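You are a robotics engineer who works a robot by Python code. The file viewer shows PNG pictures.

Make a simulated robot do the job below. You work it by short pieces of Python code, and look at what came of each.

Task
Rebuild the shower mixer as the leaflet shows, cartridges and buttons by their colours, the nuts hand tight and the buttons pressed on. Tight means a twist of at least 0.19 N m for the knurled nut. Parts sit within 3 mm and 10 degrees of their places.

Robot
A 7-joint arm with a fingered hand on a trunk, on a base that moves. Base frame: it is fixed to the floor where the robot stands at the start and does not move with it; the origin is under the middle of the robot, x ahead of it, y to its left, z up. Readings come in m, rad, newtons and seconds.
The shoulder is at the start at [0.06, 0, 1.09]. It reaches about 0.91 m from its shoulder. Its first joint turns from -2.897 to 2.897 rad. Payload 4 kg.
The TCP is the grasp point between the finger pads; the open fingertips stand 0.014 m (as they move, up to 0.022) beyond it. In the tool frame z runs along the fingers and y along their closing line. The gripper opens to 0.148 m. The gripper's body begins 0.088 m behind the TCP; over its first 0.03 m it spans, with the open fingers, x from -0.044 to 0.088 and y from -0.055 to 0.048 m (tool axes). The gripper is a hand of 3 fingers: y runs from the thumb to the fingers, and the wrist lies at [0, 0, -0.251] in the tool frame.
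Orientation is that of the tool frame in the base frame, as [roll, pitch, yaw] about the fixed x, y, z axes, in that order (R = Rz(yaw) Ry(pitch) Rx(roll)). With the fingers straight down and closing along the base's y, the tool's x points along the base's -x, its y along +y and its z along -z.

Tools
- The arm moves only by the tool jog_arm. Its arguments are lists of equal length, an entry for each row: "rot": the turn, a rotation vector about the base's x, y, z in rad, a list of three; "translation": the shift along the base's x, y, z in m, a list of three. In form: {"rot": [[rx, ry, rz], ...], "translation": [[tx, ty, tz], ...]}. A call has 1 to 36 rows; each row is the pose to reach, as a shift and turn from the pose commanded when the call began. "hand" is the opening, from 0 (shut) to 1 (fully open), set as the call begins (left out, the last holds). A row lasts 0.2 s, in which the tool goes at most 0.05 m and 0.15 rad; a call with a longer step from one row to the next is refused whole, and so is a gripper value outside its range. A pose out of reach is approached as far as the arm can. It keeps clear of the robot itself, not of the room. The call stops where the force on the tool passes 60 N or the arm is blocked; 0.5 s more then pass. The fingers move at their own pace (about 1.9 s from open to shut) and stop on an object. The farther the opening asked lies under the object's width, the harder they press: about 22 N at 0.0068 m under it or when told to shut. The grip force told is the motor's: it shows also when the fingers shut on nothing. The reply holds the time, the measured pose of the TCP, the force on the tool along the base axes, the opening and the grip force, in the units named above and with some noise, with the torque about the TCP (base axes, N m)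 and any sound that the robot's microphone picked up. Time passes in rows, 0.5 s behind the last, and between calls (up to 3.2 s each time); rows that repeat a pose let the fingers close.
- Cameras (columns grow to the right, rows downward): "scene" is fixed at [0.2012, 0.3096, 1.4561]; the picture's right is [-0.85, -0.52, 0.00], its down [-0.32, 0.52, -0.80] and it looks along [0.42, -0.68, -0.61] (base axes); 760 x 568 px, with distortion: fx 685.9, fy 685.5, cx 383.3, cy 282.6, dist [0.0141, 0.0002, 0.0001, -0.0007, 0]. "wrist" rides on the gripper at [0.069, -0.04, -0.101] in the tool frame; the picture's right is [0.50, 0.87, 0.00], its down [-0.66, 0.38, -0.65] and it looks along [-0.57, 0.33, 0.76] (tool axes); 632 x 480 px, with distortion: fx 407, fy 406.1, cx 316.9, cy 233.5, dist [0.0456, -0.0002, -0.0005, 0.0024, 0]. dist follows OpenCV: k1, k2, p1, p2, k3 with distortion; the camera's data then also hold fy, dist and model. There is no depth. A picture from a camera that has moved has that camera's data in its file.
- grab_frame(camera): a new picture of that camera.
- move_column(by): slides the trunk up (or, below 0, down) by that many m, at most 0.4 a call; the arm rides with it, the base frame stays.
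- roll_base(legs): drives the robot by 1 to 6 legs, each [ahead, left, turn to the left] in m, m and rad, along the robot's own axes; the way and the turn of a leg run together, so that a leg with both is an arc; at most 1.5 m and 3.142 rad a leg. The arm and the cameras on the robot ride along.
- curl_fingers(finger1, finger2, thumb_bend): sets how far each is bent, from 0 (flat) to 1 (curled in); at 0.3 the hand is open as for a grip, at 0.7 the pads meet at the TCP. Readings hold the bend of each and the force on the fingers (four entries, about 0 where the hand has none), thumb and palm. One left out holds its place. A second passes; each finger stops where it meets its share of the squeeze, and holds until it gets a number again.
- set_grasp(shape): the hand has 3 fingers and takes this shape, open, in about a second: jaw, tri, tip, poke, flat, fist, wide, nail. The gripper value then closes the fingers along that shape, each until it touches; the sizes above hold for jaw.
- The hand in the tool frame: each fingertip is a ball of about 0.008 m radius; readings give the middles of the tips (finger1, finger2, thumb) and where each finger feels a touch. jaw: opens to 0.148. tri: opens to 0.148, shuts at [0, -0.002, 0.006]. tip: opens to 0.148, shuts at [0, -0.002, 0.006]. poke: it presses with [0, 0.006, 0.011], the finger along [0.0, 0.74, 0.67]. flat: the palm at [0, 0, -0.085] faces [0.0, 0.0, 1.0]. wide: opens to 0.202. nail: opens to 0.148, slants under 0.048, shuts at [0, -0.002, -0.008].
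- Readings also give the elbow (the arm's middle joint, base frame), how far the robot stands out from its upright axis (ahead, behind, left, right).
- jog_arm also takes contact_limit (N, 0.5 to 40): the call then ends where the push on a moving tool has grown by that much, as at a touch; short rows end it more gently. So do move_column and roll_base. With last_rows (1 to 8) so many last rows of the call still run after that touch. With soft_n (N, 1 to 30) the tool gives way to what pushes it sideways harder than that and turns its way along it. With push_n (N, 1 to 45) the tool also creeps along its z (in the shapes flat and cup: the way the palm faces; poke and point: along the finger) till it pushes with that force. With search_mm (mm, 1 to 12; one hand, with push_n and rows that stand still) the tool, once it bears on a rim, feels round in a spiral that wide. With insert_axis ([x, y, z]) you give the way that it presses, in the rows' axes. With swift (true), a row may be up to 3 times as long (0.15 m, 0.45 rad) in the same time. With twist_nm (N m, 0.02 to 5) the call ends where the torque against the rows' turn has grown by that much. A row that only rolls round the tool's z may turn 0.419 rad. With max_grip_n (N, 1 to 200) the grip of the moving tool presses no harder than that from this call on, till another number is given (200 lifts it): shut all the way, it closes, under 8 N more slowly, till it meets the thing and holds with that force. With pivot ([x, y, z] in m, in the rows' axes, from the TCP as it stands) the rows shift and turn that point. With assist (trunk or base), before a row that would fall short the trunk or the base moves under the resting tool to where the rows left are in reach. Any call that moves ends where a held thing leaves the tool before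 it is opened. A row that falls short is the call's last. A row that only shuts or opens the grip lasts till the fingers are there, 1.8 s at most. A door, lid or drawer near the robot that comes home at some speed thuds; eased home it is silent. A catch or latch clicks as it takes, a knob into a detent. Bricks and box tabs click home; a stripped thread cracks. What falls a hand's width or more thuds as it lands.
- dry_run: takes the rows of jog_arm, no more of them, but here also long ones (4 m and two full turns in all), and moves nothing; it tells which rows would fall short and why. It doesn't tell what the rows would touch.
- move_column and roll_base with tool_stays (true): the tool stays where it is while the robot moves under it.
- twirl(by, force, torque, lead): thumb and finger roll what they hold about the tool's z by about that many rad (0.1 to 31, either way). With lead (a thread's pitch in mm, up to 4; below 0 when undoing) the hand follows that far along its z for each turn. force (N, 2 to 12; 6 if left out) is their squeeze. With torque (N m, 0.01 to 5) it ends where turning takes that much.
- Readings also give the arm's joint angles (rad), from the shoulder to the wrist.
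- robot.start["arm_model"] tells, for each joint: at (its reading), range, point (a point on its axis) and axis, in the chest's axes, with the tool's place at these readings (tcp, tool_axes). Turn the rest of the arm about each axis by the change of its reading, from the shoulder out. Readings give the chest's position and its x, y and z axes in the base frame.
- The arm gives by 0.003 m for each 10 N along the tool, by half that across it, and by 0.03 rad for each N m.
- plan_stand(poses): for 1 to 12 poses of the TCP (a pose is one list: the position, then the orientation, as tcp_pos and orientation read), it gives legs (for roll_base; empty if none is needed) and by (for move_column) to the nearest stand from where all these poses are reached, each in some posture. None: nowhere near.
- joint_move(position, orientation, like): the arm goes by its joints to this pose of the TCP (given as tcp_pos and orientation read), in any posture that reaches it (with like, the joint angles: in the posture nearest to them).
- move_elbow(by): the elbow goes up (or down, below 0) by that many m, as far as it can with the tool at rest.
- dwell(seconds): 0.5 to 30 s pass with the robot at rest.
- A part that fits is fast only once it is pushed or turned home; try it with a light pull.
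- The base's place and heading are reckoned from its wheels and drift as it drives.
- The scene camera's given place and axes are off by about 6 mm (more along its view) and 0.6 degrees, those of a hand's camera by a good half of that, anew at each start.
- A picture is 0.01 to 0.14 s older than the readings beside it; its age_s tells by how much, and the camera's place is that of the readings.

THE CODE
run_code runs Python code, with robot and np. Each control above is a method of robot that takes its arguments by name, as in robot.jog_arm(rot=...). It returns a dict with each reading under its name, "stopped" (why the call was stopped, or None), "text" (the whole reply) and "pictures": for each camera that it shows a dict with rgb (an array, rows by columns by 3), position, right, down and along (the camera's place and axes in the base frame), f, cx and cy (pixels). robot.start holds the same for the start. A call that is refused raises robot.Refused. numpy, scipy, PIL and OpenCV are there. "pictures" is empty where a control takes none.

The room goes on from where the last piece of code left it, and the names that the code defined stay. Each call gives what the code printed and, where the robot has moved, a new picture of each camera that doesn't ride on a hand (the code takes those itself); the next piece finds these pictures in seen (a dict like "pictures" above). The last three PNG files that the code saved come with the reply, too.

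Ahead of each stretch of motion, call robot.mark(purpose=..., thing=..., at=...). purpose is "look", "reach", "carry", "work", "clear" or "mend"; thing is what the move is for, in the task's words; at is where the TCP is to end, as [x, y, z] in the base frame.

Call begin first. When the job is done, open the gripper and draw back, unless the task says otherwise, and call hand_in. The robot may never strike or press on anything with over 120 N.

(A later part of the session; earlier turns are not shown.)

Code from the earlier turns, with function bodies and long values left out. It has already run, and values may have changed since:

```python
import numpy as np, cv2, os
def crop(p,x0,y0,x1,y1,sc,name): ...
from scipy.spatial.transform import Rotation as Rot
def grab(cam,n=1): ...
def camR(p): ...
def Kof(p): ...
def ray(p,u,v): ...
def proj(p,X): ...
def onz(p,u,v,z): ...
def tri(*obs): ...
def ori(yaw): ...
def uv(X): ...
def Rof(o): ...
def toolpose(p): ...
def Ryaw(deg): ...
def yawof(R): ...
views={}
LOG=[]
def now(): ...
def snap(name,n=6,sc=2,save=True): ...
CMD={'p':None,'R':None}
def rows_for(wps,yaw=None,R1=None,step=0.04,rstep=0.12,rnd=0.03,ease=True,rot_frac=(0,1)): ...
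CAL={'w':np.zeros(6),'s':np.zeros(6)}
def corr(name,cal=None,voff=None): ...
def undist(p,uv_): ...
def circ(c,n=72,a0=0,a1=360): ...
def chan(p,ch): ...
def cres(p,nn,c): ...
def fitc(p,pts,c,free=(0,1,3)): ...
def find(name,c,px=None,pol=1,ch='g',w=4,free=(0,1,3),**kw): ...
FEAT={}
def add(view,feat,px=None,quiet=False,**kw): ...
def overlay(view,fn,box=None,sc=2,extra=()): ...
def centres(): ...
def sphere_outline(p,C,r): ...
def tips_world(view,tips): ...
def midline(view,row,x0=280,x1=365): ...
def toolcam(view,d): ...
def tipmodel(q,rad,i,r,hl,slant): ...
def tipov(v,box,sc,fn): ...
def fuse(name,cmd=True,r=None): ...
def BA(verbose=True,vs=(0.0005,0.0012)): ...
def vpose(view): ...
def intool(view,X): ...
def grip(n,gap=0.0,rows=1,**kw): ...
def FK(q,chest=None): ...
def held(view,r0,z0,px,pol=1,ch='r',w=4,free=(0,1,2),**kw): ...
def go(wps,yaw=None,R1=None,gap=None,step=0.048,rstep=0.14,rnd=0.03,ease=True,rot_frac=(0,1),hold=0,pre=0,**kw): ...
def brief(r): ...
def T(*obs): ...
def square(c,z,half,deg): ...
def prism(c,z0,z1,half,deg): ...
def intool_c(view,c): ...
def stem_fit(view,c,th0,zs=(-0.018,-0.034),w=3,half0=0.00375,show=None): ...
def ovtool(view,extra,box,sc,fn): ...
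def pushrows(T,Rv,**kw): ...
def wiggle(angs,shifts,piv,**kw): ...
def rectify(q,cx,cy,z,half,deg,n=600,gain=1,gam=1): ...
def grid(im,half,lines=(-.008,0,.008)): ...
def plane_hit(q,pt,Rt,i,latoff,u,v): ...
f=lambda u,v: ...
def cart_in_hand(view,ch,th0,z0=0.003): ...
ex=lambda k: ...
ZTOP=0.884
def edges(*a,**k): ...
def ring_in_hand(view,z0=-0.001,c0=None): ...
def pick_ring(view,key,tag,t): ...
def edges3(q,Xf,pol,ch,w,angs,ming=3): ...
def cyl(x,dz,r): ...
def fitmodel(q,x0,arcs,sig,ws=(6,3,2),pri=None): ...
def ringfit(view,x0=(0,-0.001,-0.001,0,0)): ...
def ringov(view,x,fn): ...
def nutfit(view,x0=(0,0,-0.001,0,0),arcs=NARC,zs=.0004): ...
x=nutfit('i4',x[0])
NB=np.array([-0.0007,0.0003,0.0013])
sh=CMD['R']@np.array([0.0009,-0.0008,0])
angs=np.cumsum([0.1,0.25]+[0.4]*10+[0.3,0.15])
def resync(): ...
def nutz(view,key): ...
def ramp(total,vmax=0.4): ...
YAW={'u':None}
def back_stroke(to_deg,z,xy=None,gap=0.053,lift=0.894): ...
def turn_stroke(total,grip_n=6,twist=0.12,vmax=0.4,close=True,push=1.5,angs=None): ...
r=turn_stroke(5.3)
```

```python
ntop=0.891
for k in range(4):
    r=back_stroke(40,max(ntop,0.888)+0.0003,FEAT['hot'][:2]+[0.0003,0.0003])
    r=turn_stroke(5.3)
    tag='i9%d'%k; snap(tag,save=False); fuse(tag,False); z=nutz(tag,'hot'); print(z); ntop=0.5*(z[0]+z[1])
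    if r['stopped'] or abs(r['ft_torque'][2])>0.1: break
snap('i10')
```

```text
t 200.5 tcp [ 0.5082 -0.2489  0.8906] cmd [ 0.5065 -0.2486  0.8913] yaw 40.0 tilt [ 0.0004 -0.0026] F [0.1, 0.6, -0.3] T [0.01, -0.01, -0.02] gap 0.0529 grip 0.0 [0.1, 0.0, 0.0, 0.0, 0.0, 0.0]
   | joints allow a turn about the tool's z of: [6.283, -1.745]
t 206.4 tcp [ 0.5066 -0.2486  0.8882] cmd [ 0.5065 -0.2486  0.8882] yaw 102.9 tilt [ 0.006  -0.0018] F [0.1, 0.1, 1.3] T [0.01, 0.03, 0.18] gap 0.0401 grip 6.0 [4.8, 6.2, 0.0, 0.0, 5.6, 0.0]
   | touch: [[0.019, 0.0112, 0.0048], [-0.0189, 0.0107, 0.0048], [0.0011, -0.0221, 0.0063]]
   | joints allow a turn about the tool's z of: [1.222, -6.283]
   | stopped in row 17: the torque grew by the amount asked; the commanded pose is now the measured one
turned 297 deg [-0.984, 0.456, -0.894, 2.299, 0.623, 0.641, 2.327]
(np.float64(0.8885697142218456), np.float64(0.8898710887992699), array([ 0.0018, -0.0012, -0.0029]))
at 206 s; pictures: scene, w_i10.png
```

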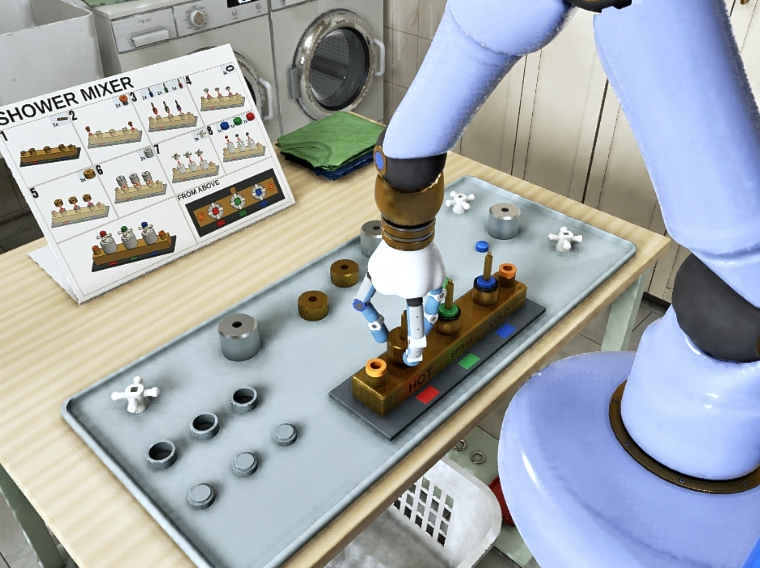

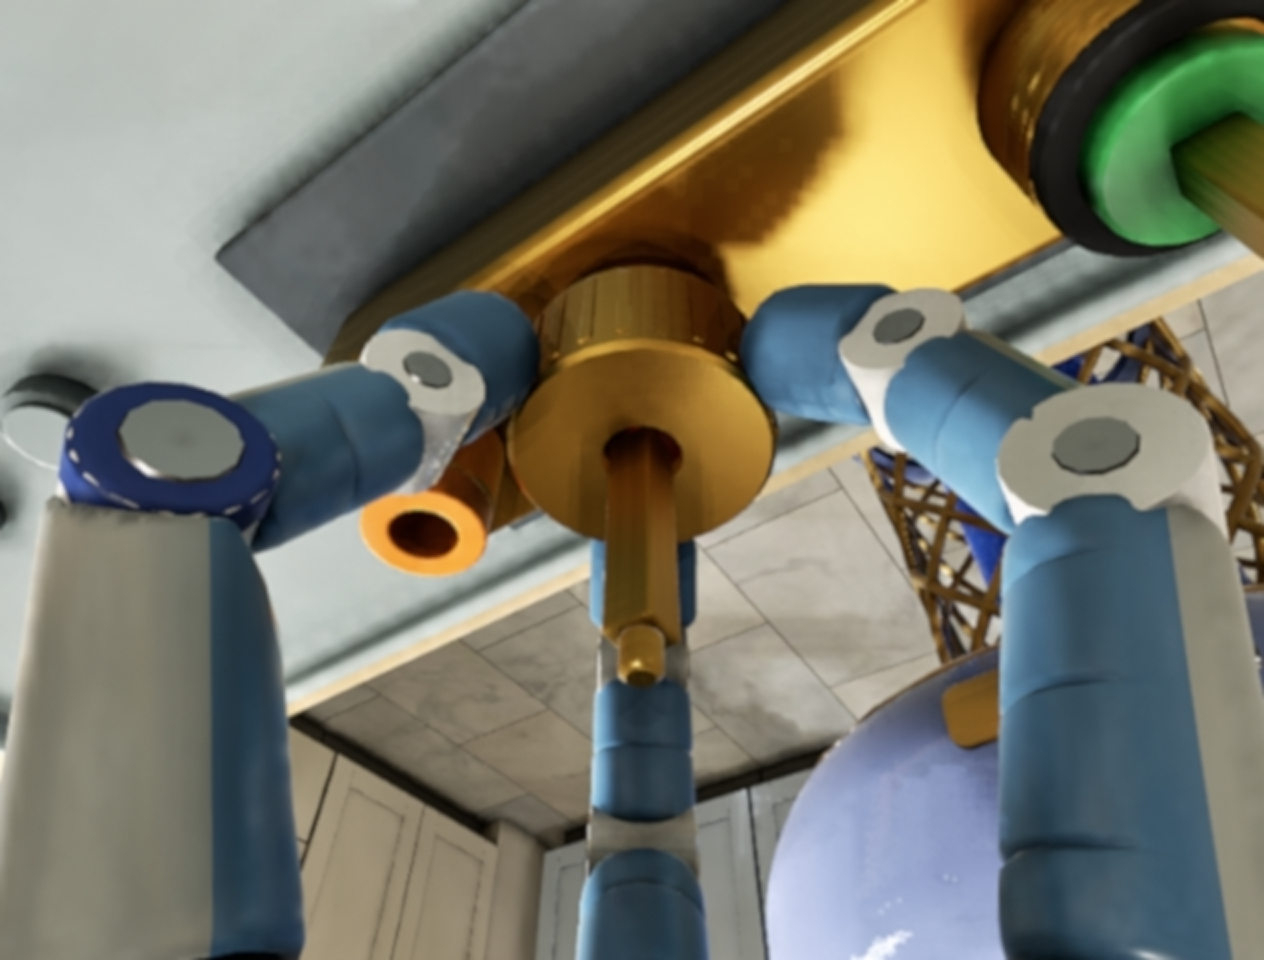

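```python
resync(); YAW['u']=yawof(CMD['R'])-360
r=turn_stroke(0,grip_n=12,twist=0.13,close=True,push=0,angs=np.cumsum([0.04]*18))
snap('i11',save=False); fuse('i11',False); print(nutz('i11','hot'))
crop(views['i90'],240,120,400,290,5,'a.png'); crop(views['i11'],240,120,400,290,5,'b.png')
```

```text
t 208.2 tcp [ 0.507  -0.2484  0.8876] cmd [ 0.5066 -0.2486  0.8882] yaw 97.1 tilt [ 0.0036 -0.0003] F [-0.8, 0.3, 0.9] T [0.0, 0.03, 0.31] gap 0.0395 grip 12.1 [10.0, 12.7, 0.0, 0.0, 11.3, 0.1]
   | touch: [[0.0191, 0.011, 0.0038], [-0.0205, 0.0108, 0.006], [0.0013, -0.0221, 0.0048]]
   | joints allow a turn about the tool's z of: [1.047, -6.283]
   | stopped in row 5: the torque grew by the amount asked; the commanded pose is now the measured one
turned 6 deg [-1.002, 0.468, -0.916, 2.297, 0.642, 0.649, 2.41]
(np.float64(0.8881638520225963), np.float64(0.889310409069291), array([ 0.0016, -0.0011, -0.0031]))
at 208 s; pictures: scene, a.png, b.png
```

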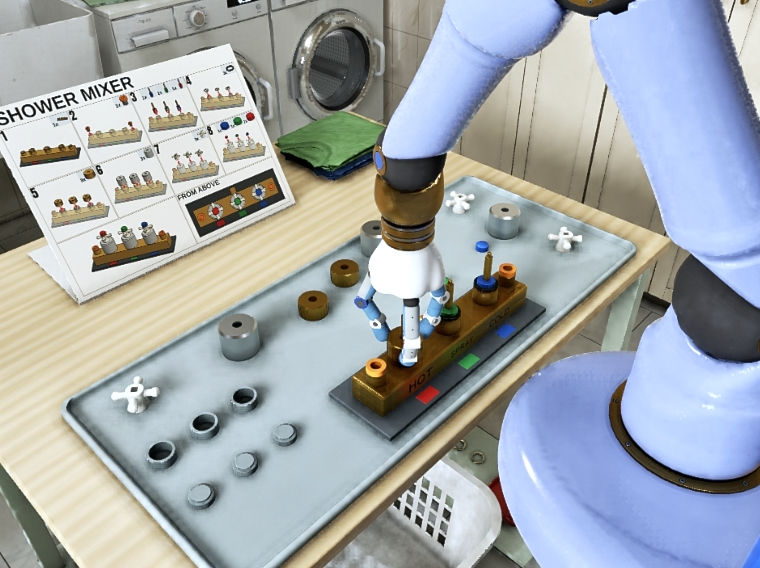

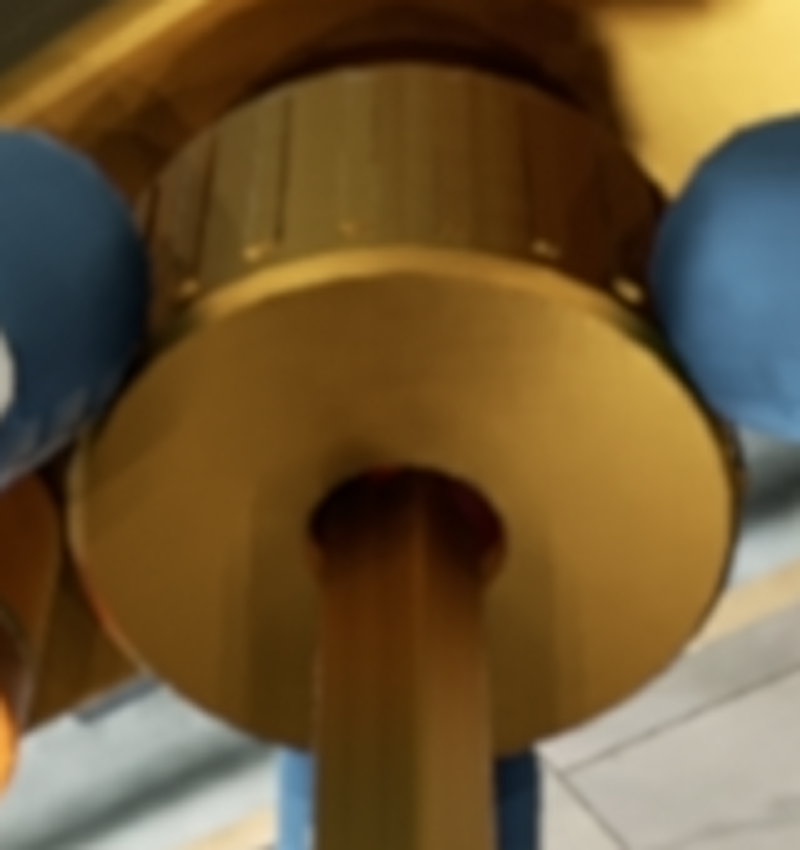

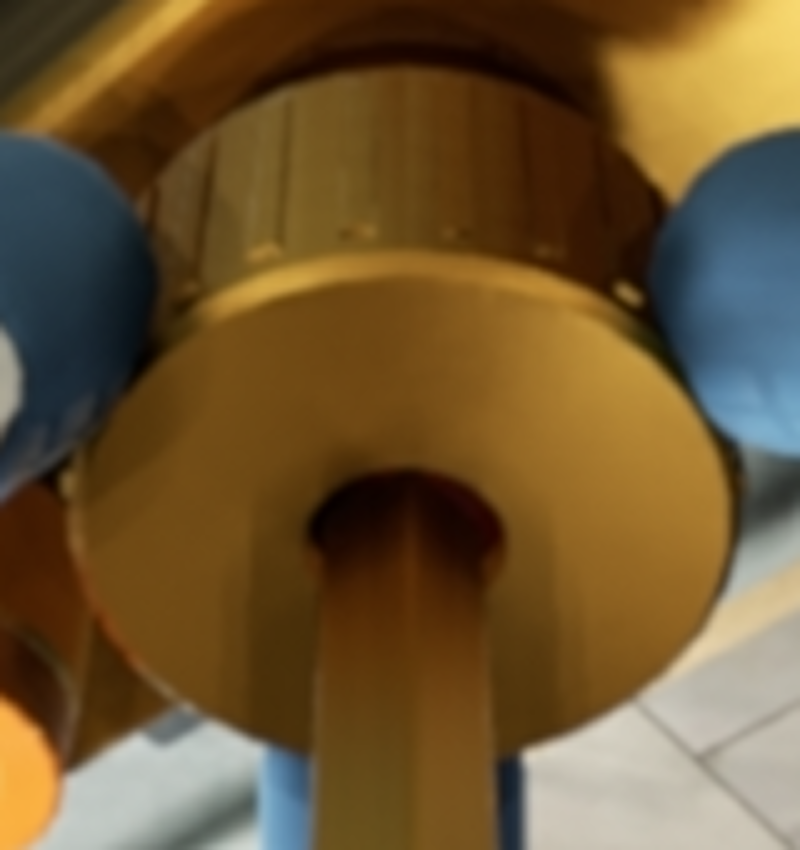

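```python
def go_unwind(wps,to_deg,gap,pre=2,step=0.04,rnd=0.04,rot_frac=(0,0.92)):
    total=np.radians(to_deg-YAW['u']); angs=ramp(total); n=len(angs)+1
    L=np.linalg.norm(np.diff(np.vstack([CMD['p']]+list(wps)),axis=0),axis=1).sum()
    st=step
    while True:
        T,_,p1,_R=rows_for(wps,None,None,st,0.14,rnd,True,(0,1))
        if len(T)>=n or st<0.004: break
        st*=0.95
    angs=np.r_[angs,[angs[-1]]*(len(T)-len(angs))]
    r=robot.jog_arm(rot=[[0,0,0]]*pre+[[0,0,float(a)] for a in angs],translation=[[0,0,0]]*pre+T.tolist(),hand=gap/0.148,swift=True)
    assert not r['stopped'],r['text']
    CMD['p']=p1; CMD['R']=Ryaw(to_deg); YAW['u']=to_deg; brief(r); return r
resync(); YAW['u']=yawof(CMD['R'])-360
p=CMD['p']; c=FEAT['nut2']
robot.mark(purpose='clear',thing='knurled nut',at=[float(p[0]),float(p[1]),0.955])
r=go([[p[0],p[1],0.952]],gap=0.058,pre=2,step=0.035)
robot.mark(purpose='reach',thing='second knurled nut',at=[float(c[0]),float(c[1]),0.8285])
r=go_unwind([[0.62,-0.285,0.96],[c[0],c[1],0.92],[c[0],c[1],0.875]],35,0.058,pre=0)
snap('j1'); fuse('j1')
c,pts,e=find('j1',np.r_[FEAT['nut2'][:3],0.0218],pol=-1,ch='rb',a0=65-78,a1=65+78,w=4); print(c,len(pts),intool('j1',c),FEAT['nut2'])
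```

```text
t 210.3 tcp [ 0.5067 -0.2494  0.9528] cmd [ 0.507  -0.2484  0.952 ] yaw 96.6 tilt [ 0.0053 -0.0032] F [-1.5, -0.4, -0.2] T [-0.03, 0.0, -0.02] gap 0.058 grip 0.1 [0.0, 0.1, 0.0, 0.0, 0.0, 0.0]
   | joints allow a turn about the tool's z of: [1.047, -5.934]
t 214.2 tcp [ 0.6954 -0.3114  0.876 ] cmd [ 0.6957 -0.3113  0.875 ] yaw 34.4 tilt [ 0.0024 -0.0065] F [-0.2, 0.1, 0.3] T [-0.02, 0.01, -0.01] gap 0.058 grip 0.1 [0.1, 0.0, 0.0, 0.0, 0.0, 0.0]
   | joints allow a turn about the tool's z of: [5.934, -1.396]
[ 0.696  -0.3112  0.8295  0.0217] 60 [-0.0004 -0.0001  0.0462] [ 0.6957 -0.3113  0.8295  0.006 ]
at 214 s; pictures: scene, w_j1.png
```

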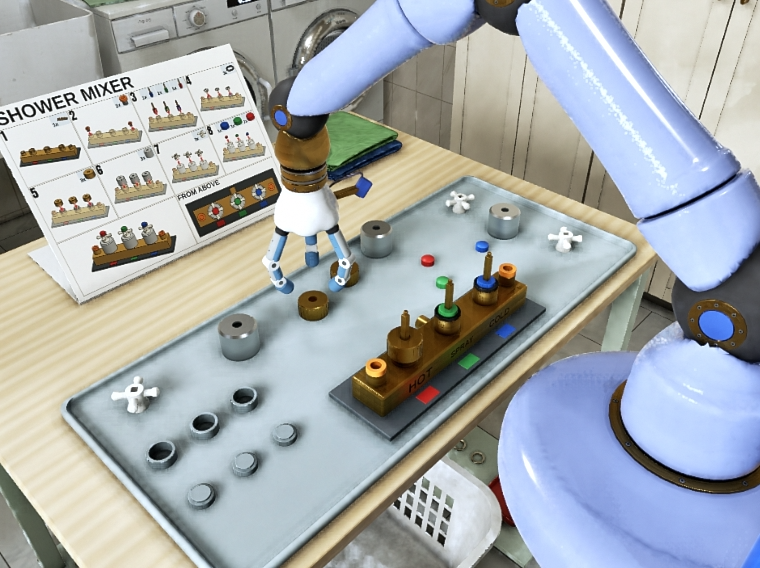

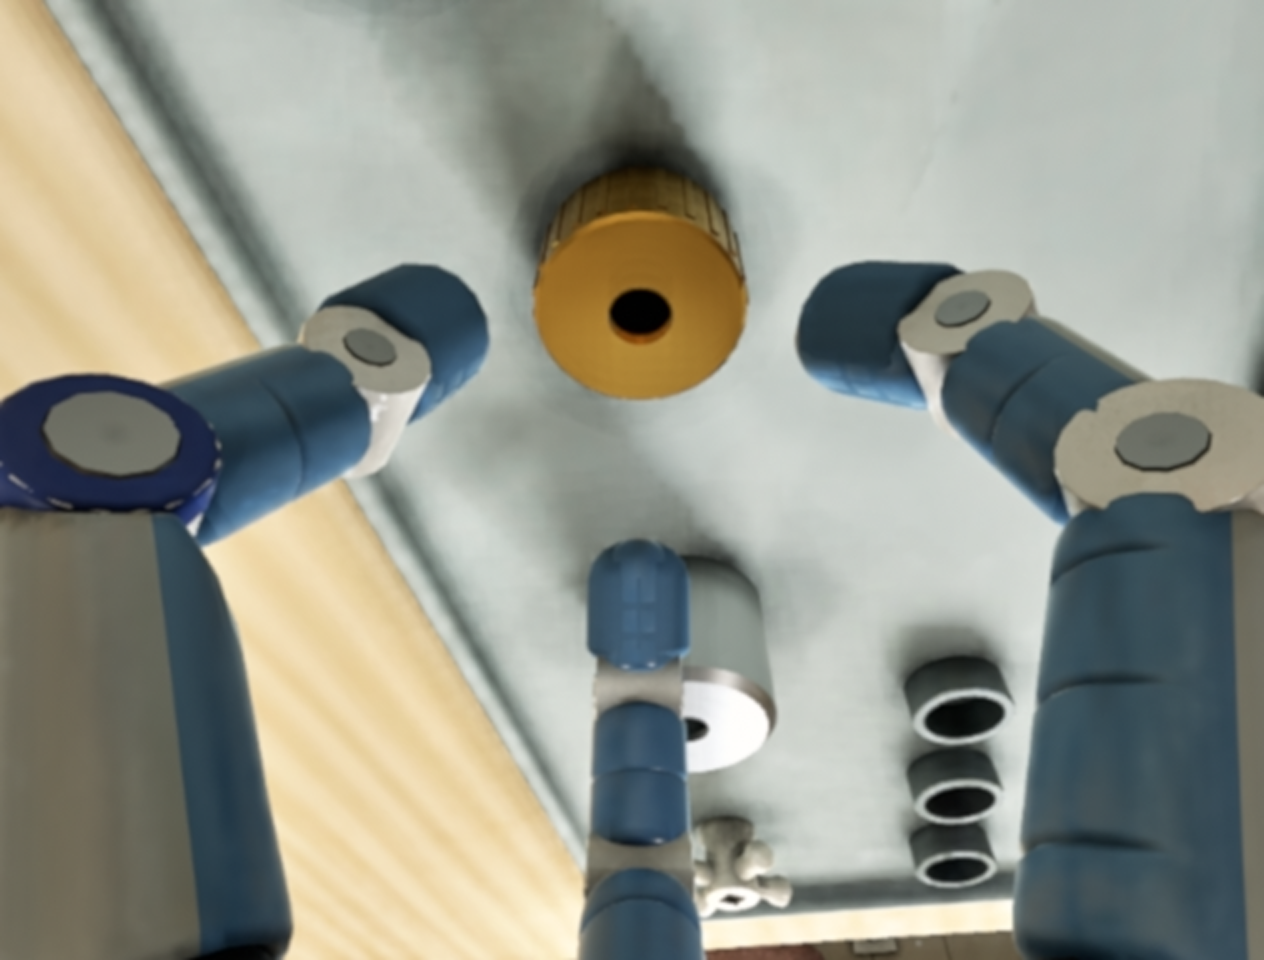

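```python
CMD['R']=Rot.from_rotvec([0.001,-0.0055,0]).as_matrix()@Ryaw(34.5)
def pick_nut(view,key,tgt,yw_pick,yw,tag,via=None):
    c,pts,e=find(view,np.r_[FEAT[key][:3],0.0218],pol=-1,ch='rb',a0=yw_pick+30-78,a1=yw_pick+30+78,w=4)
    e=c[:3]-vpose(view)[0]; p=CMD['p']+[e[0],e[1],0]-CMD['R']@np.array([0.0003,-0.0002,0])
    r=go([[p[0],p[1],0.8285]],step=0.016,yaw=yw_pick)
    r=grip(15); assert 0.036<r['finger_gap']<0.048
    snap(tag+'a',save=False); fuse(tag+'a'); x=nutfit(tag+'a'); hx=x[0][:3]+NB; print(x)
    t=FEAT[tgt]; off=Ryaw(yw)@np.array([hx[0],hx[1],0])
    robot.mark(purpose='carry',thing='knurled nut',at=[float(t[0]),float(t[1]),0.892])
    r=go([[p[0],p[1],0.89],[t[0]+0.09,t[1]-0.005,0.97],[t[0]-off[0],t[1]-off[1],0.968]],yaw=yw,rnd=0.05,step=0.042)
    snap(tag+'b'); fuse(tag+'b'); return nutfit(tag+'b',x[0]),x
x,x0=pick_nut('j1','nut2','spray',35,35,'j2')
t=FEAT['spray']; print(x)
c,pts,e=find('j2b',np.r_[t[:2],ZTOP,0.012],pol=-1,ch='gr',a0=65+50,a1=65+310,w=4,free=(0,1,3)); print(c,len(pts),intool('j2b',c),intool('j2b',t))
```

```text
t 215.5 tcp [ 0.6956 -0.3112  0.8296] cmd [ 0.6963 -0.3108  0.8285] yaw 34.8 tilt [ 0.001  -0.0045] F [1.2, -0.6, -0.3] T [0.0, 0.0, 0.02] gap 0.058 grip 0.1 [0.0, 0.0, 0.0, 0.0, 0.1, 0.0]
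   | joints allow a turn about the tool's z of: [5.934, -1.396]
t 217.0 tcp [ 0.6959 -0.3112  0.83  ] cmd [ 0.6963 -0.3108  0.8285] yaw 34.8 tilt [ 0.001  -0.0047] F [-0.6, 0.4, -0.3] T [0.0, 0.02, -0.01] gap 0.0404 grip 14.9 [12.9, 13.5, 0.2, 0.0, 12.2, 0.0]
   | mean force: [-0.03, -0.07, 0.14]
   | touch: [[0.0193, 0.0107, 0.0049], [-0.0185, 0.0099, 0.0044], [-0.0003, -0.0214, 0.0051]]
   | joints allow a turn about the tool's z of: [5.934, -1.396]
[[0.0235, 0.0143, 0.0046], [-0.0233, 0.013, 0.0045], [-0.0002, -0.0273, 0.0051]]
(array([ 0.0022, -0.0011, -0.0024,  0.001 ,  0.0089]), [16, 16, 44, 14], 0.31)
t 219.4 tcp [ 0.4885 -0.3315  0.9676] cmd [ 0.4883 -0.3303  0.968 ] yaw 34.8 tilt [ 0.0036 -0.0004] F [0.0, 0.2, -0.6] T [0.03, -0.01, -0.01] gap 0.0397 grip 15.0 [13.0, 13.1, 0.1, 0.1, 11.5, 0.1]
   | touch: [[0.0189, 0.0116, 0.0054], [-0.0189, 0.0105, 0.0056], [-0.0003, -0.0212, 0.0052]]
   | joints allow a turn about the tool's z of: [5.411, -0.524]
(array([ 0.0025, -0.0013, -0.0024,  0.0077,  0.0187]), [15, 16, 45, 11], 0.32)
[ 0.4874 -0.3311  0.884   0.0126] 60 [0.0009 0.0005 0.0837] [ 0.0013 -0.0002  0.0923]
at 219 s; pictures: scene, w_j2b.png
```

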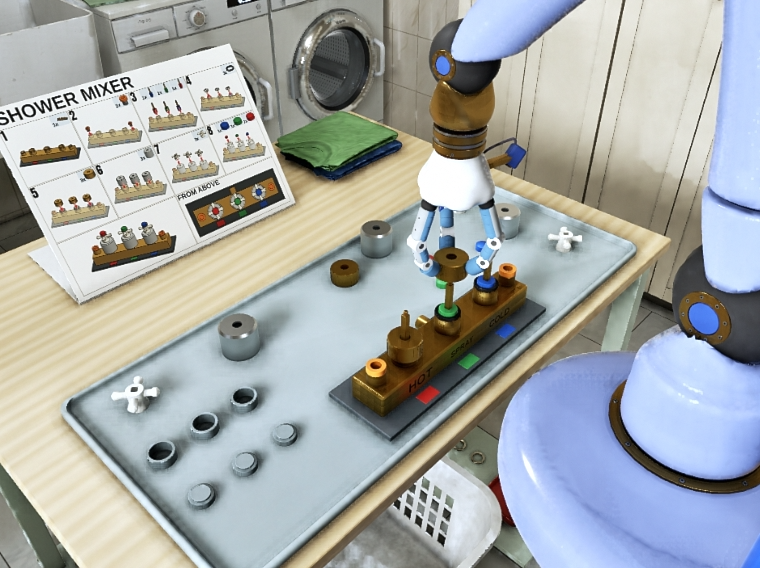

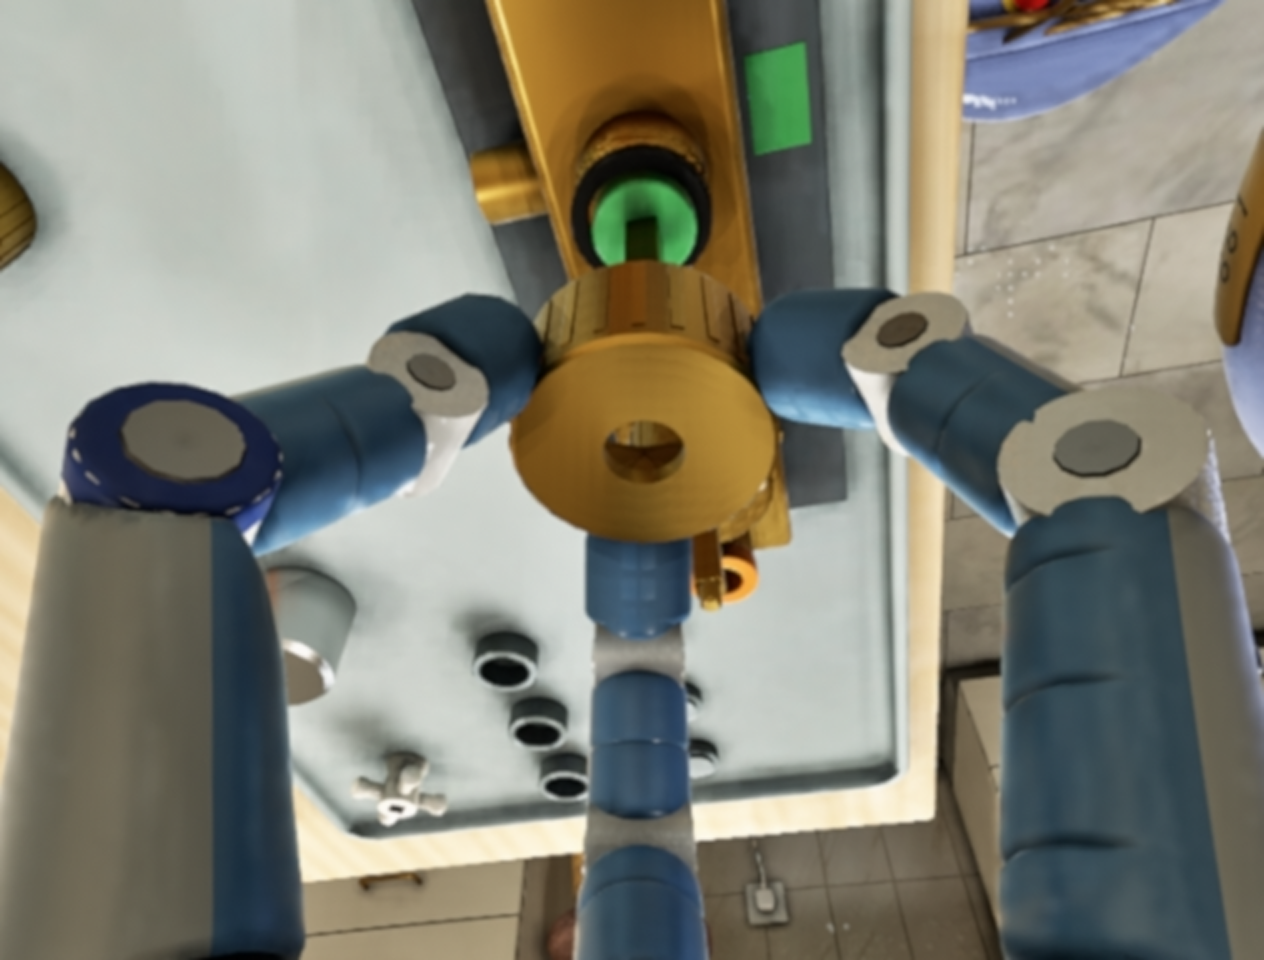

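```python
def seat_nut(view,tgt,x,tag):
    t=FEAT[tgt]; hx=x[0][:3]+NB; e=intool(view,t)-hx; print('corr',e)
    assert np.abs(e[:2]).max()<0.003
    p=CMD['p']+CMD['R']@np.array([e[0],e[1],0])
    r=go([[p[0],p[1],0.938]],step=0.02)
    r=go([[p[0],p[1],0.886]],step=0.005,ease=False,contact_limit=4)
    snap(tag); fuse(tag,False); z=nutz(tag,tgt); print(z); return z
z=seat_nut('j2b','spray',x,'j3')
```

```text
corr [-0.0005  0.0008  0.0933]
t 220.3 tcp [ 0.4882 -0.3293  0.9381] cmd [ 0.4883 -0.3294  0.938 ] yaw 34.9 tilt [0.0031 0.0018] F [0.5, -0.1, -1.5] T [0.04, 0.0, -0.02] gap 0.0397 grip 14.4 [13.0, 13.0, 0.1, 0.0, 11.5, 0.0]
   | touch: [[0.0195, 0.0115, 0.005], [-0.019, 0.01, 0.0062], [-0.0002, -0.022, 0.0049]]
   | joints allow a turn about the tool's z of: [5.585, -0.698]
t 223.1 tcp [ 0.4882 -0.3308  0.8933] cmd [ 0.4883 -0.3294  0.8933] yaw 34.9 tilt [0.0017 0.0029] F [-0.7, 0.0, 0.3] T [0.02, -0.01, 0.01] gap 0.04 grip 14.8 [14.4, 13.8, 0.0, 0.0, 13.8, 0.1]
   | touch: [[0.0186, 0.0113, 0.0049], [-0.0177, 0.0112, 0.0067], [0.0, -0.0209, 0.0049]]
   | joints allow a turn about the tool's z of: [6.283, -1.571]
   | stopped in row 11: the force on the tool changed by as much as was asked; the commanded pose now lies on the row's line, as far along as the tool got
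(np.float64(0.8942222386582842), np.float64(0.8952614114508829), array([ 0.003 , -0.0011, -0.0033]))
at 223 s; pictures: scene, w_j3.png
```

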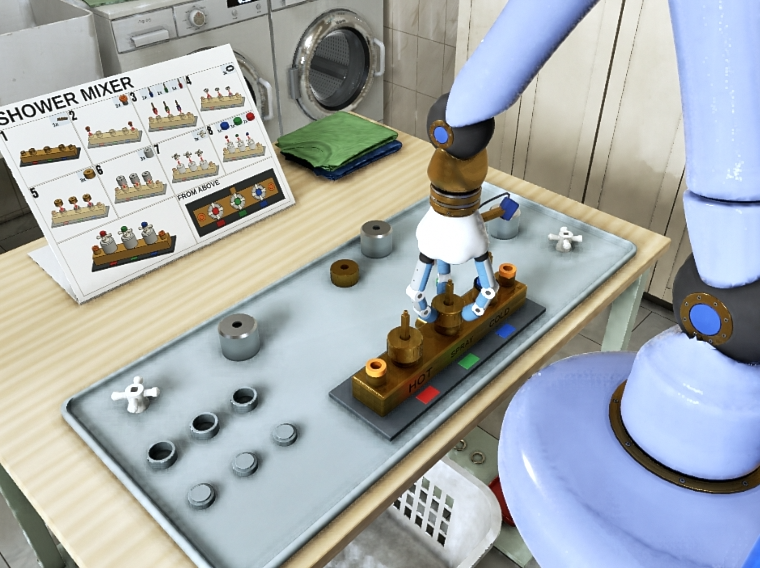

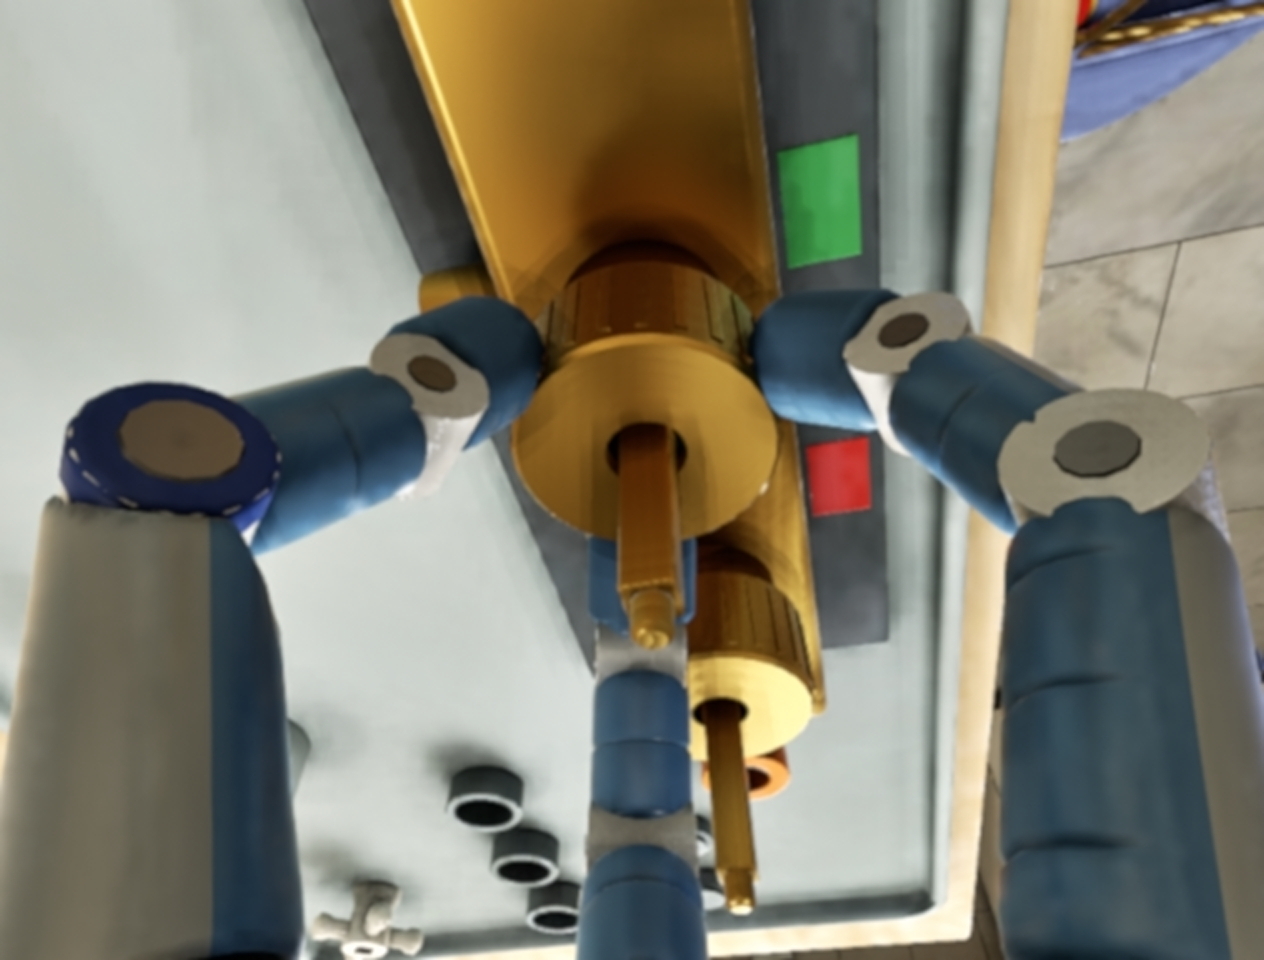

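```python
def run_nut(tgt,yw,z0,tag,dxy,stroke=5.6):
    t=FEAT[tgt]; robot.mark(purpose='work',thing='knurled nut',at=[float(t[0]),float(t[1]),0.888])
    YAW['u']=yw; e=z0[2]+NB-np.array([0.001,-0.0008,0]); sh=CMD['R']@np.array([e[0],e[1],0]); print('centre',sh)
    angs=ramp(stroke)
    r=pushrows([sh]*len(angs),[[0,0,-a] for a in angs],push_n=2.5,twist_nm=0.15,max_grip_n=8)
    assert not r['stopped']
    YAW['u']=yw-np.degrees(stroke)
    for k in range(5):
        snap(tag+str(k),save=False); fuse(tag+str(k),False); z=nutz(tag+str(k),tgt); print(z); ntop=0.5*(z[0]+z[1])
        if r['stopped'] or abs(r['ft_torque'][2])>0.12: break
        r=back_stroke(yw,max(ntop,0.888)+0.0003,t[:2]+dxy)
        r=turn_stroke(stroke)
    return r
r=run_nut('spray',35,z,'j4',np.array([0.0002,0.0007]))
snap('j5')
```

```text
centre [-0.0011 -0.0008 -0.    ]
t 227.0 tcp [ 0.4878 -0.3315  0.8918] cmd [ 0.4872 -0.3302  0.8918] yaw 74.0 tilt [ 0.0003 -0.0055] F [0.4, -0.8, -0.6] T [0.02, 0.0, 0.04] gap 0.0402 grip 7.5 [7.1, 6.9, 0.0, 0.0, 7.2, 0.0]
   | touch: [[0.0193, 0.0121, 0.0059], [-0.0188, 0.0104, 0.006], [-0.0002, -0.0223, 0.0049]]
   | joints allow a turn about the tool's z of: [0.873, -6.283]
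(np.float64(0.8914650560632451), np.float64(0.8937405306011738), array([ 0.0027, -0.0017, -0.0033]))
t 232.0 tcp [ 0.487  -0.3317  0.8919] cmd [ 0.4877 -0.3311  0.8929] yaw 34.9 tilt [0.0033 0.0027] F [0.2, 0.6, 0.2] T [0.01, 0.0, 0.04] gap 0.0542 grip 0.0 [0.1, 0.0, 0.0, 0.0, 0.1, 0.1]
   | joints allow a turn about the tool's z of: [6.283, -1.571]
t 238.0 tcp [ 0.4878 -0.3306  0.8905] cmd [ 0.4877 -0.3311  0.8905] yaw 73.9 tilt [ 0.0046 -0.0003] F [-0.5, 0.2, 0.8] T [0.0, 0.01, 0.07] gap 0.0424 grip 6.0 [5.0, 4.7, 0.0, 0.0, 4.5, 0.1]
   | touch: [[0.0196, 0.0122, 0.006], [-0.0195, 0.0114, 0.0051], [0.001, -0.022, 0.005]]
   | joints allow a turn about the tool's z of: [0.873, -6.283]
turned 321 deg [-0.801, 0.469, -0.976, 2.32, 0.665, 0.658, 2.534]
(np.float64(0.8921354605796472), np.float64(0.892647538879043), array([ 0.0023, -0.0013, -0.0034]))
t 242.8 tcp [ 0.4885 -0.3322  0.8919] cmd [ 0.4877 -0.3311  0.8927] yaw 35.4 tilt [-0.0013  0.0036] F [0.2, -0.4, -0.2] T [0.03, 0.01, 0.0] gap 0.0537 grip 0.0 [0.0, 0.0, 0.1, 0.0, 0.0, 0.1]
   | joints allow a turn about the tool's z of: [6.283, -1.571]
t 248.2 tcp [ 0.4887 -0.3321  0.8899] cmd [ 0.4877 -0.3311  0.8899] yaw 74.1 tilt [ 0.0016 -0.0026] F [0.1, -0.8, 0.7] T [-0.03, 0.04, 0.02] gap 0.0426 grip 6.3 [4.5, 4.4, 0.0, 0.0, 4.5, 0.0]
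   | touch: [[0.0182, 0.0114, 0.0053], [-0.0193, 0.0104, 0.005], [-0.0014, -0.0223, 0.0057]]
   | joints allow a turn about the tool's z of: [0.873, -6.283]
turned 321 deg [-0.777, 0.454, -0.944, 2.323, 0.641, 0.641, 2.553]
(np.float64(0.8893799163676508), np.float64(0.8917051095450453), array([ 0.002 , -0.0014, -0.0031]))
t 253.2 tcp [ 0.4885 -0.3318  0.8901] cmd [ 0.4877 -0.3311  0.8908] yaw 35.2 tilt [-0.0022 -0.0001] F [0.1, 1.1, 0.1] T [0.01, -0.02, 0.01] gap 0.0548 grip 0.1 [0.0, 0.0, 0.0, 0.1, 0.1, 0.0]
   | joints allow a turn about the tool's z of: [6.283, -1.571]
t 258.5 tcp [ 0.4871 -0.3321  0.887 ] cmd [ 0.4877 -0.3311  0.887 ] yaw 113.0 tilt [ 0.0018 -0.0012] F [-1.6, -0.6, 1.3] T [-0.03, 0.03, 0.15] gap 0.0415 grip 5.6 [4.0, 6.9, 0.0, 0.0, 4.9, 0.1]
   | touch: [[0.0185, 0.0124, 0.0068], [-0.0209, 0.0109, 0.006], [0.0005, -0.0218, 0.005]]
   | joints allow a turn about the tool's z of: [1.571, -6.283]
   | stopped in row 16: the torque grew by the amount asked; the commanded pose is now the measured one
turned 282 deg [-0.613, 0.387, -0.745, 2.321, 0.487, 0.583, 2.016]
(np.float64(0.888724066293778), np.float64(0.8897204438306086), array([ 0.0017, -0.0014, -0.004 ]))
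at 258 s; pictures: scene, w_j5.png
```

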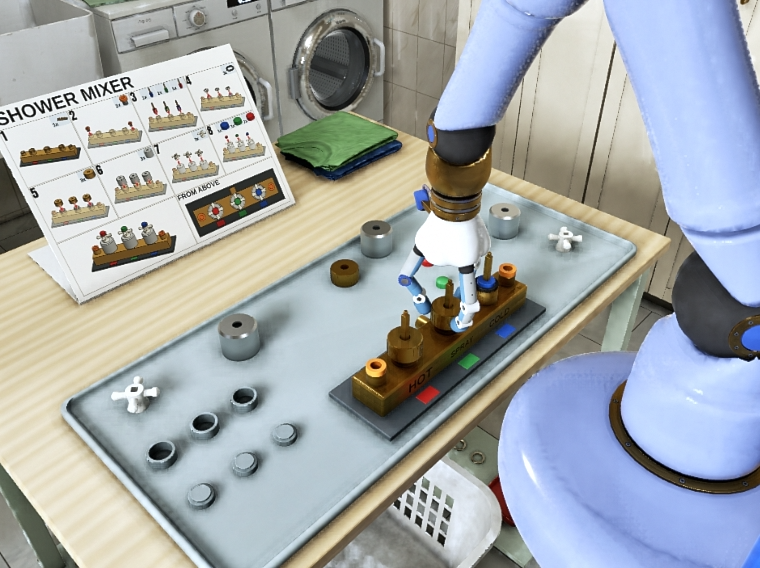

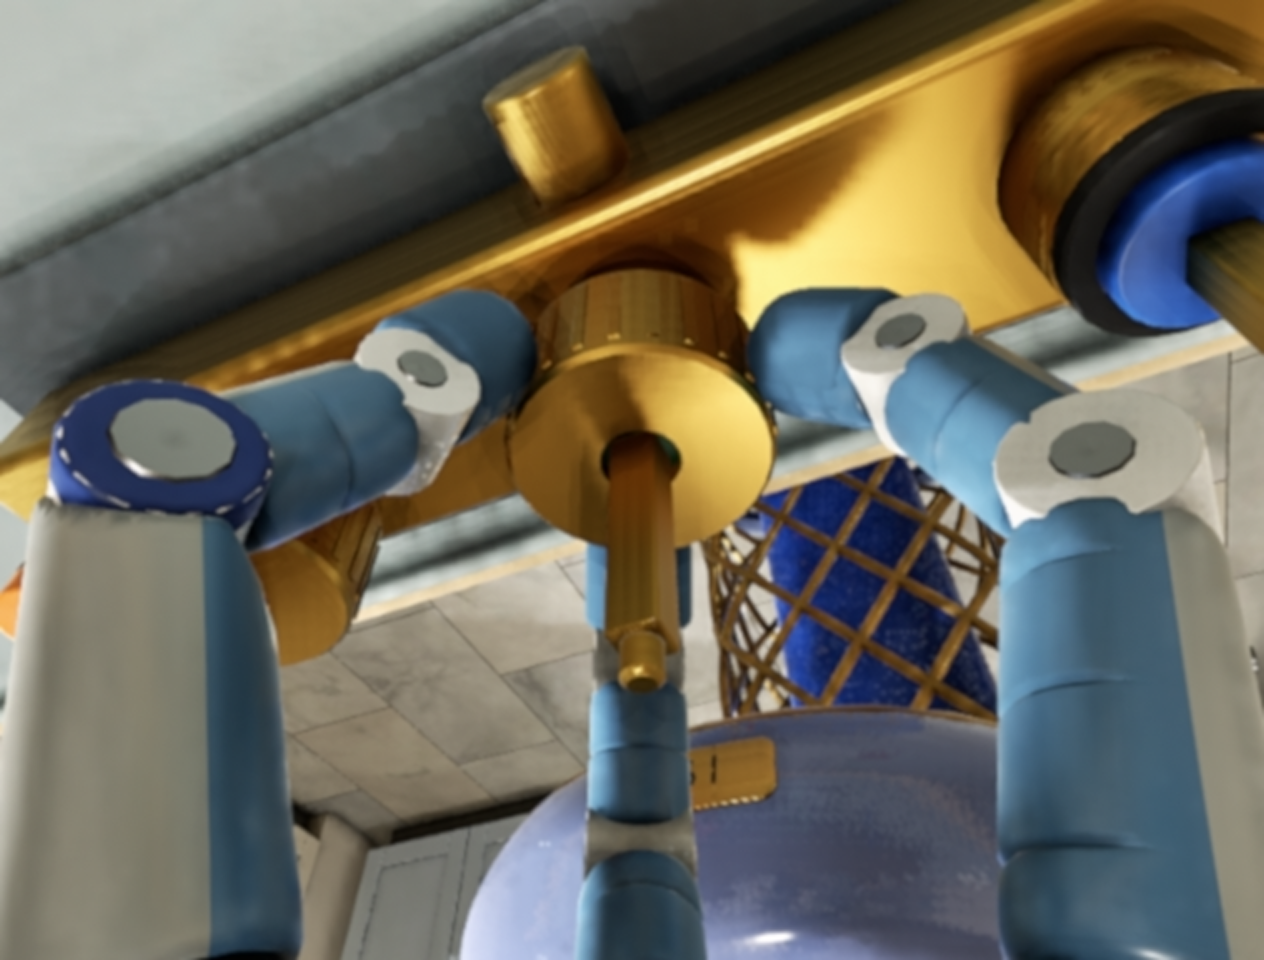

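```python
def tighten():
    u=YAW['u']; resync(); YAW['u']=u
    t0=LOG[-1][0]['ft_torque'][2]
    r=turn_stroke(0,grip_n=12,twist=float(np.clip(0.30-t0,0.08,0.2)),close=True,push=0,angs=np.cumsum([0.04]*14))
    return r
r=tighten()
```

```text
t 263.0 tcp [ 0.4881 -0.3312  0.8872] cmd [ 0.4871 -0.3321  0.887 ] yaw 81.2 tilt [0.0023 0.0035] F [1.4, 1.8, 0.8] T [0.04, -0.04, 0.3] gap 0.0403 grip 12.3 [9.6, 11.6, 0.0, 0.1, 11.5, 0.1]
   | touch: [[0.0192, 0.0118, 0.0055], [-0.0189, 0.0111, 0.0064], [0.0014, -0.0218, 0.0046]]
   | joints allow a turn about the tool's z of: [1.047, -6.283]
turned 32 deg [-0.724, 0.436, -0.878, 2.32, 0.597, 0.621, 2.471]
at 263 s; pictures: scene
```

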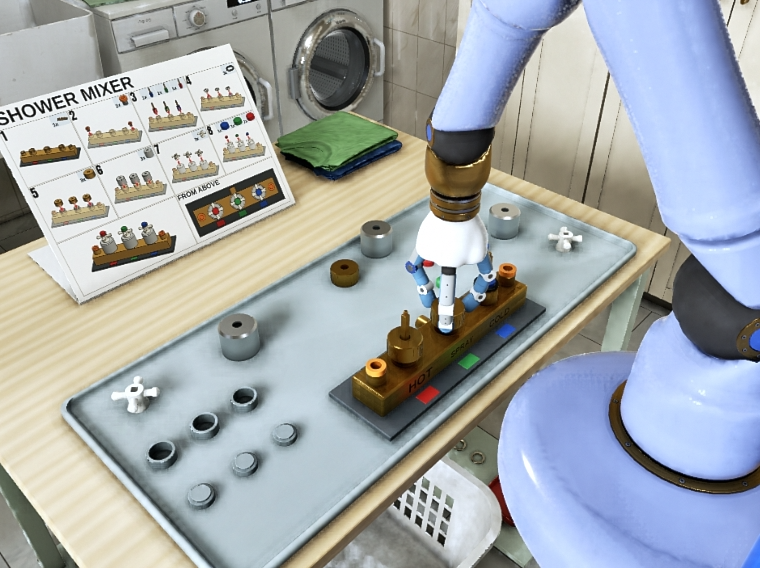

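```python
snap('j6',save=False); fuse('j6',False); print(nutz('j6','spray'))
crop(views['j5'],240,120,400,290,5,'a.png'); crop(views['j6'],240,120,400,290,5,'b.png'); print(LOG[-1][0]['text'])
```

```text
(np.float64(0.8886188607042658), np.float64(0.8900956252783577), array([ 0.0025, -0.0012, -0.0042]))
time_s: 263.0
tcp_pos: [0.4882, -0.3311, 0.8876]
orientation: [3.14, 0.003, -1.724]
force: [1.4, 1.8, 0.8]
ft_torque: [0.04, -0.04, 0.3]
finger_gap: 0.0403
finger_force: 12.3
shape: tip
bend: [0.59, 0.6, 0.59]
finger forces: [9.6, 11.6, 0.0, 0.1, 11.5, 0.1]
fingertips: [[0.0238, 0.0127, 0.0067], [-0.0228, 0.0154, 0.0057], [0.0002, -0.0262, 0.0048]]
touch: [[0.0192, 0.0118, 0.0055], [-0.0189, 0.0111, 0.0064], [0.0014, -0.0218, 0.0046]]
joint angles: [-0.724, 0.436, -0.878, 2.32, 0.597, 0.621, 2.471]
elbow: [0.3299, -0.1924, 1.3873]
joints allow a turn about the tool's z of: [1.047, -6.283]
trunk travel left (down, up): [-0.524, 0.066]
robot x, y, heading: [0.1169, -0.2348, -0.214]
stands out: [0.456, 0.32, 0.325, 0.316]
chest position: [0.1141, -0.2323, 1.0887]
chest axes: [[0.9775, -0.2111, -0.0001], [0.2111, 0.9775, -0.0003], [0.0002, 0.0003, 1.0]]
at 263 s; pictures: a.png, b.png
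```

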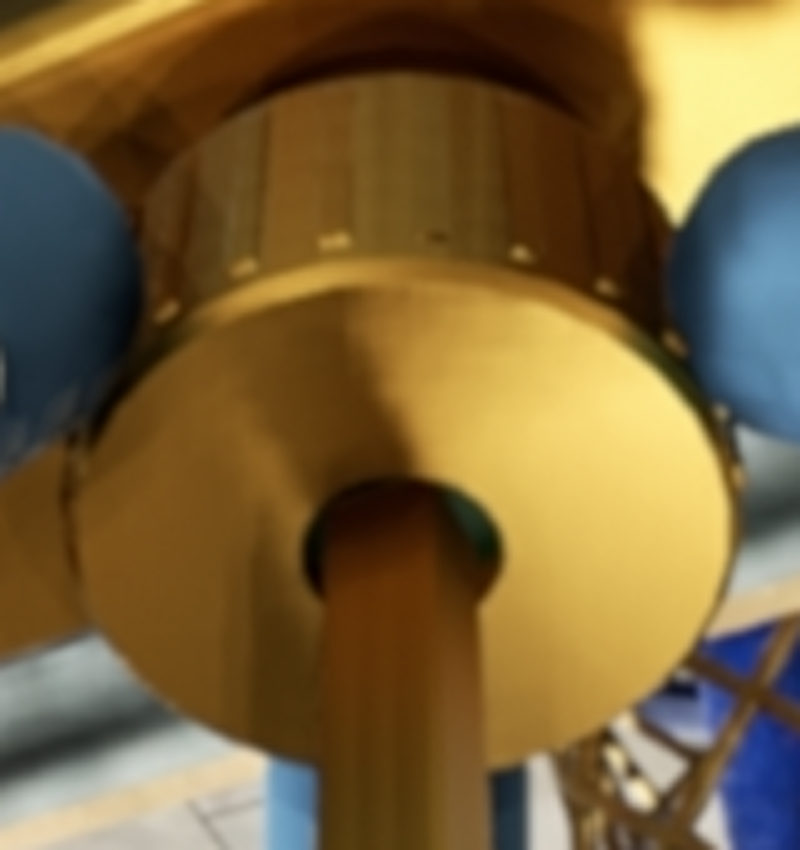

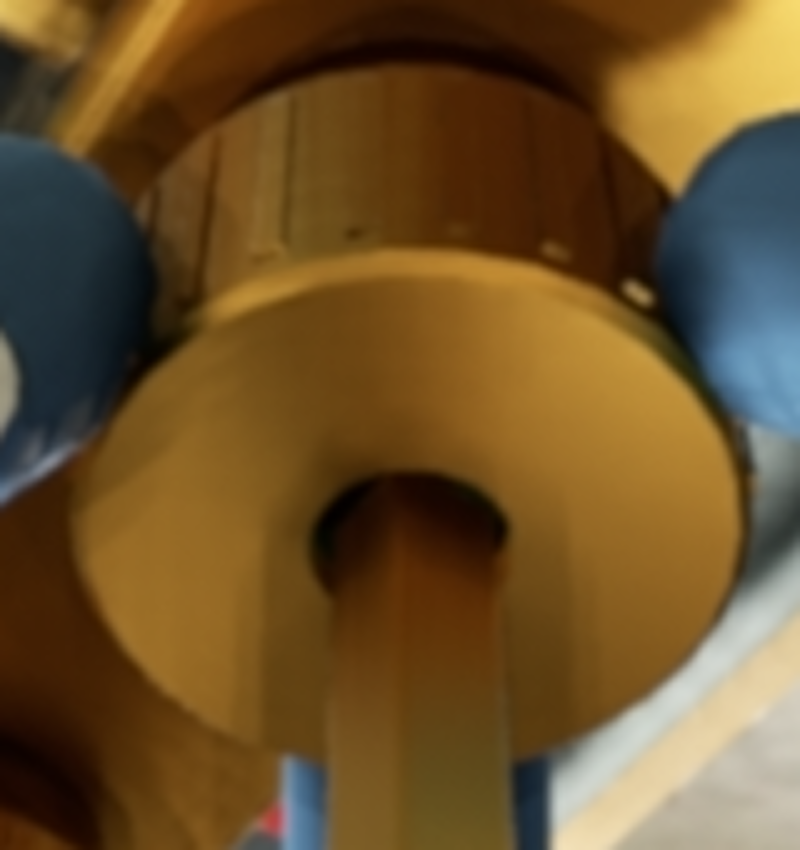

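```python
def resync_tilt(n=2):
    """commanded pose := measured one, tilt included"""
    L=LOG[-n:]; r,p,R=LOG[-1]
    CMD['p']=(p+np.array(r['tcp_pos']))/2
    tl=np.mean([Rot.from_matrix(Ryaw(yawof(M)).T@M).as_rotvec() for r_,p_,R_ in L for M in (R_,Rof(r_['orientation']))],0)
    y=(yawof(R)+yawof(Rof(r['orientation'])))/2
    CMD['R']=Ryaw(y)@Rot.from_rotvec(0.7*tl).as_matrix(); return y
def go_unwind(wps,to_deg,gap,pre=0,step=0.04,rnd=0.04):
    total=np.radians(to_deg-YAW['u']); angs=ramp(total); n=len(angs)+1; st=step
    while True:
        T,_,p1,_R=rows_for(wps,None,None,st,0.14,rnd,True,(0,1))
        if len(T)>=n or st<0.004: break
        st*=0.95
    angs=np.r_[angs,[angs[-1]]*(len(T)-len(angs))]
    r=robot.jog_arm(rot=[[0,0,0]]*pre+[[0,0,float(a)] for a in angs],translation=[[0,0,0]]*pre+T.tolist(),hand=gap/0.148,swift=True)
    assert not r['stopped'],r['text']
    CMD['p']=p1; CMD['R']=Ryaw(to_deg); YAW['u']=to_deg; brief(r); return r
y=resync_tilt(); YAW['u']=y-360
p=CMD['p']; c=FEAT['nut3']
robot.mark(purpose='clear',thing='second knurled nut',at=[float(p[0]),float(p[1]),0.952])
r=go([[p[0],p[1],0.952]],gap=0.058,pre=2,step=0.035,yaw=y)
robot.mark(purpose='reach',thing='third knurled nut',at=[float(c[0]),float(c[1]),0.8285])
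r=go_unwind([[0.62,-0.375,0.96],[c[0],c[1],0.92],[c[0],c[1],0.877]],22,0.058)
snap('k1'); fuse('k1')
c,pts,e=find('k1',np.r_[FEAT['nut3'][:3],0.0218],pol=-1,ch='rb',a0=52-78,a1=52+78,w=4); print(c,len(pts),intool('k1',c),FEAT['nut3'])
```

```text
t 265.1 tcp [ 0.4885 -0.3317  0.9506] cmd [ 0.4881 -0.3312  0.952 ] yaw 80.6 tilt [0.0036 0.0013] F [-0.7, 0.4, -0.2] T [-0.02, -0.03, 0.01] gap 0.0575 grip 0.0 [0.1, 0.0, 0.1, 0.0, 0.1, 0.1]
   | joints allow a turn about the tool's z of: [1.047, -5.934]
t 268.9 tcp [ 0.6997 -0.4027  0.8763] cmd [ 0.6998 -0.4025  0.877 ] yaw 21.4 tilt [0.0015 0.0052] F [-0.5, -0.5, 0.6] T [-0.03, -0.01, 0.02] gap 0.0575 grip 0.1 [0.0, 0.0, 0.0, 0.0, 0.0, 0.0]
   | joints allow a turn about the tool's z of: [5.934, -1.396]
[ 0.6985 -0.4026  0.8295  0.0217] 60 [0.0009 0.0004 0.047 ] [ 0.6998 -0.4025  0.8295  0.006 ]
at 269 s; pictures: scene, w_k1.png
```

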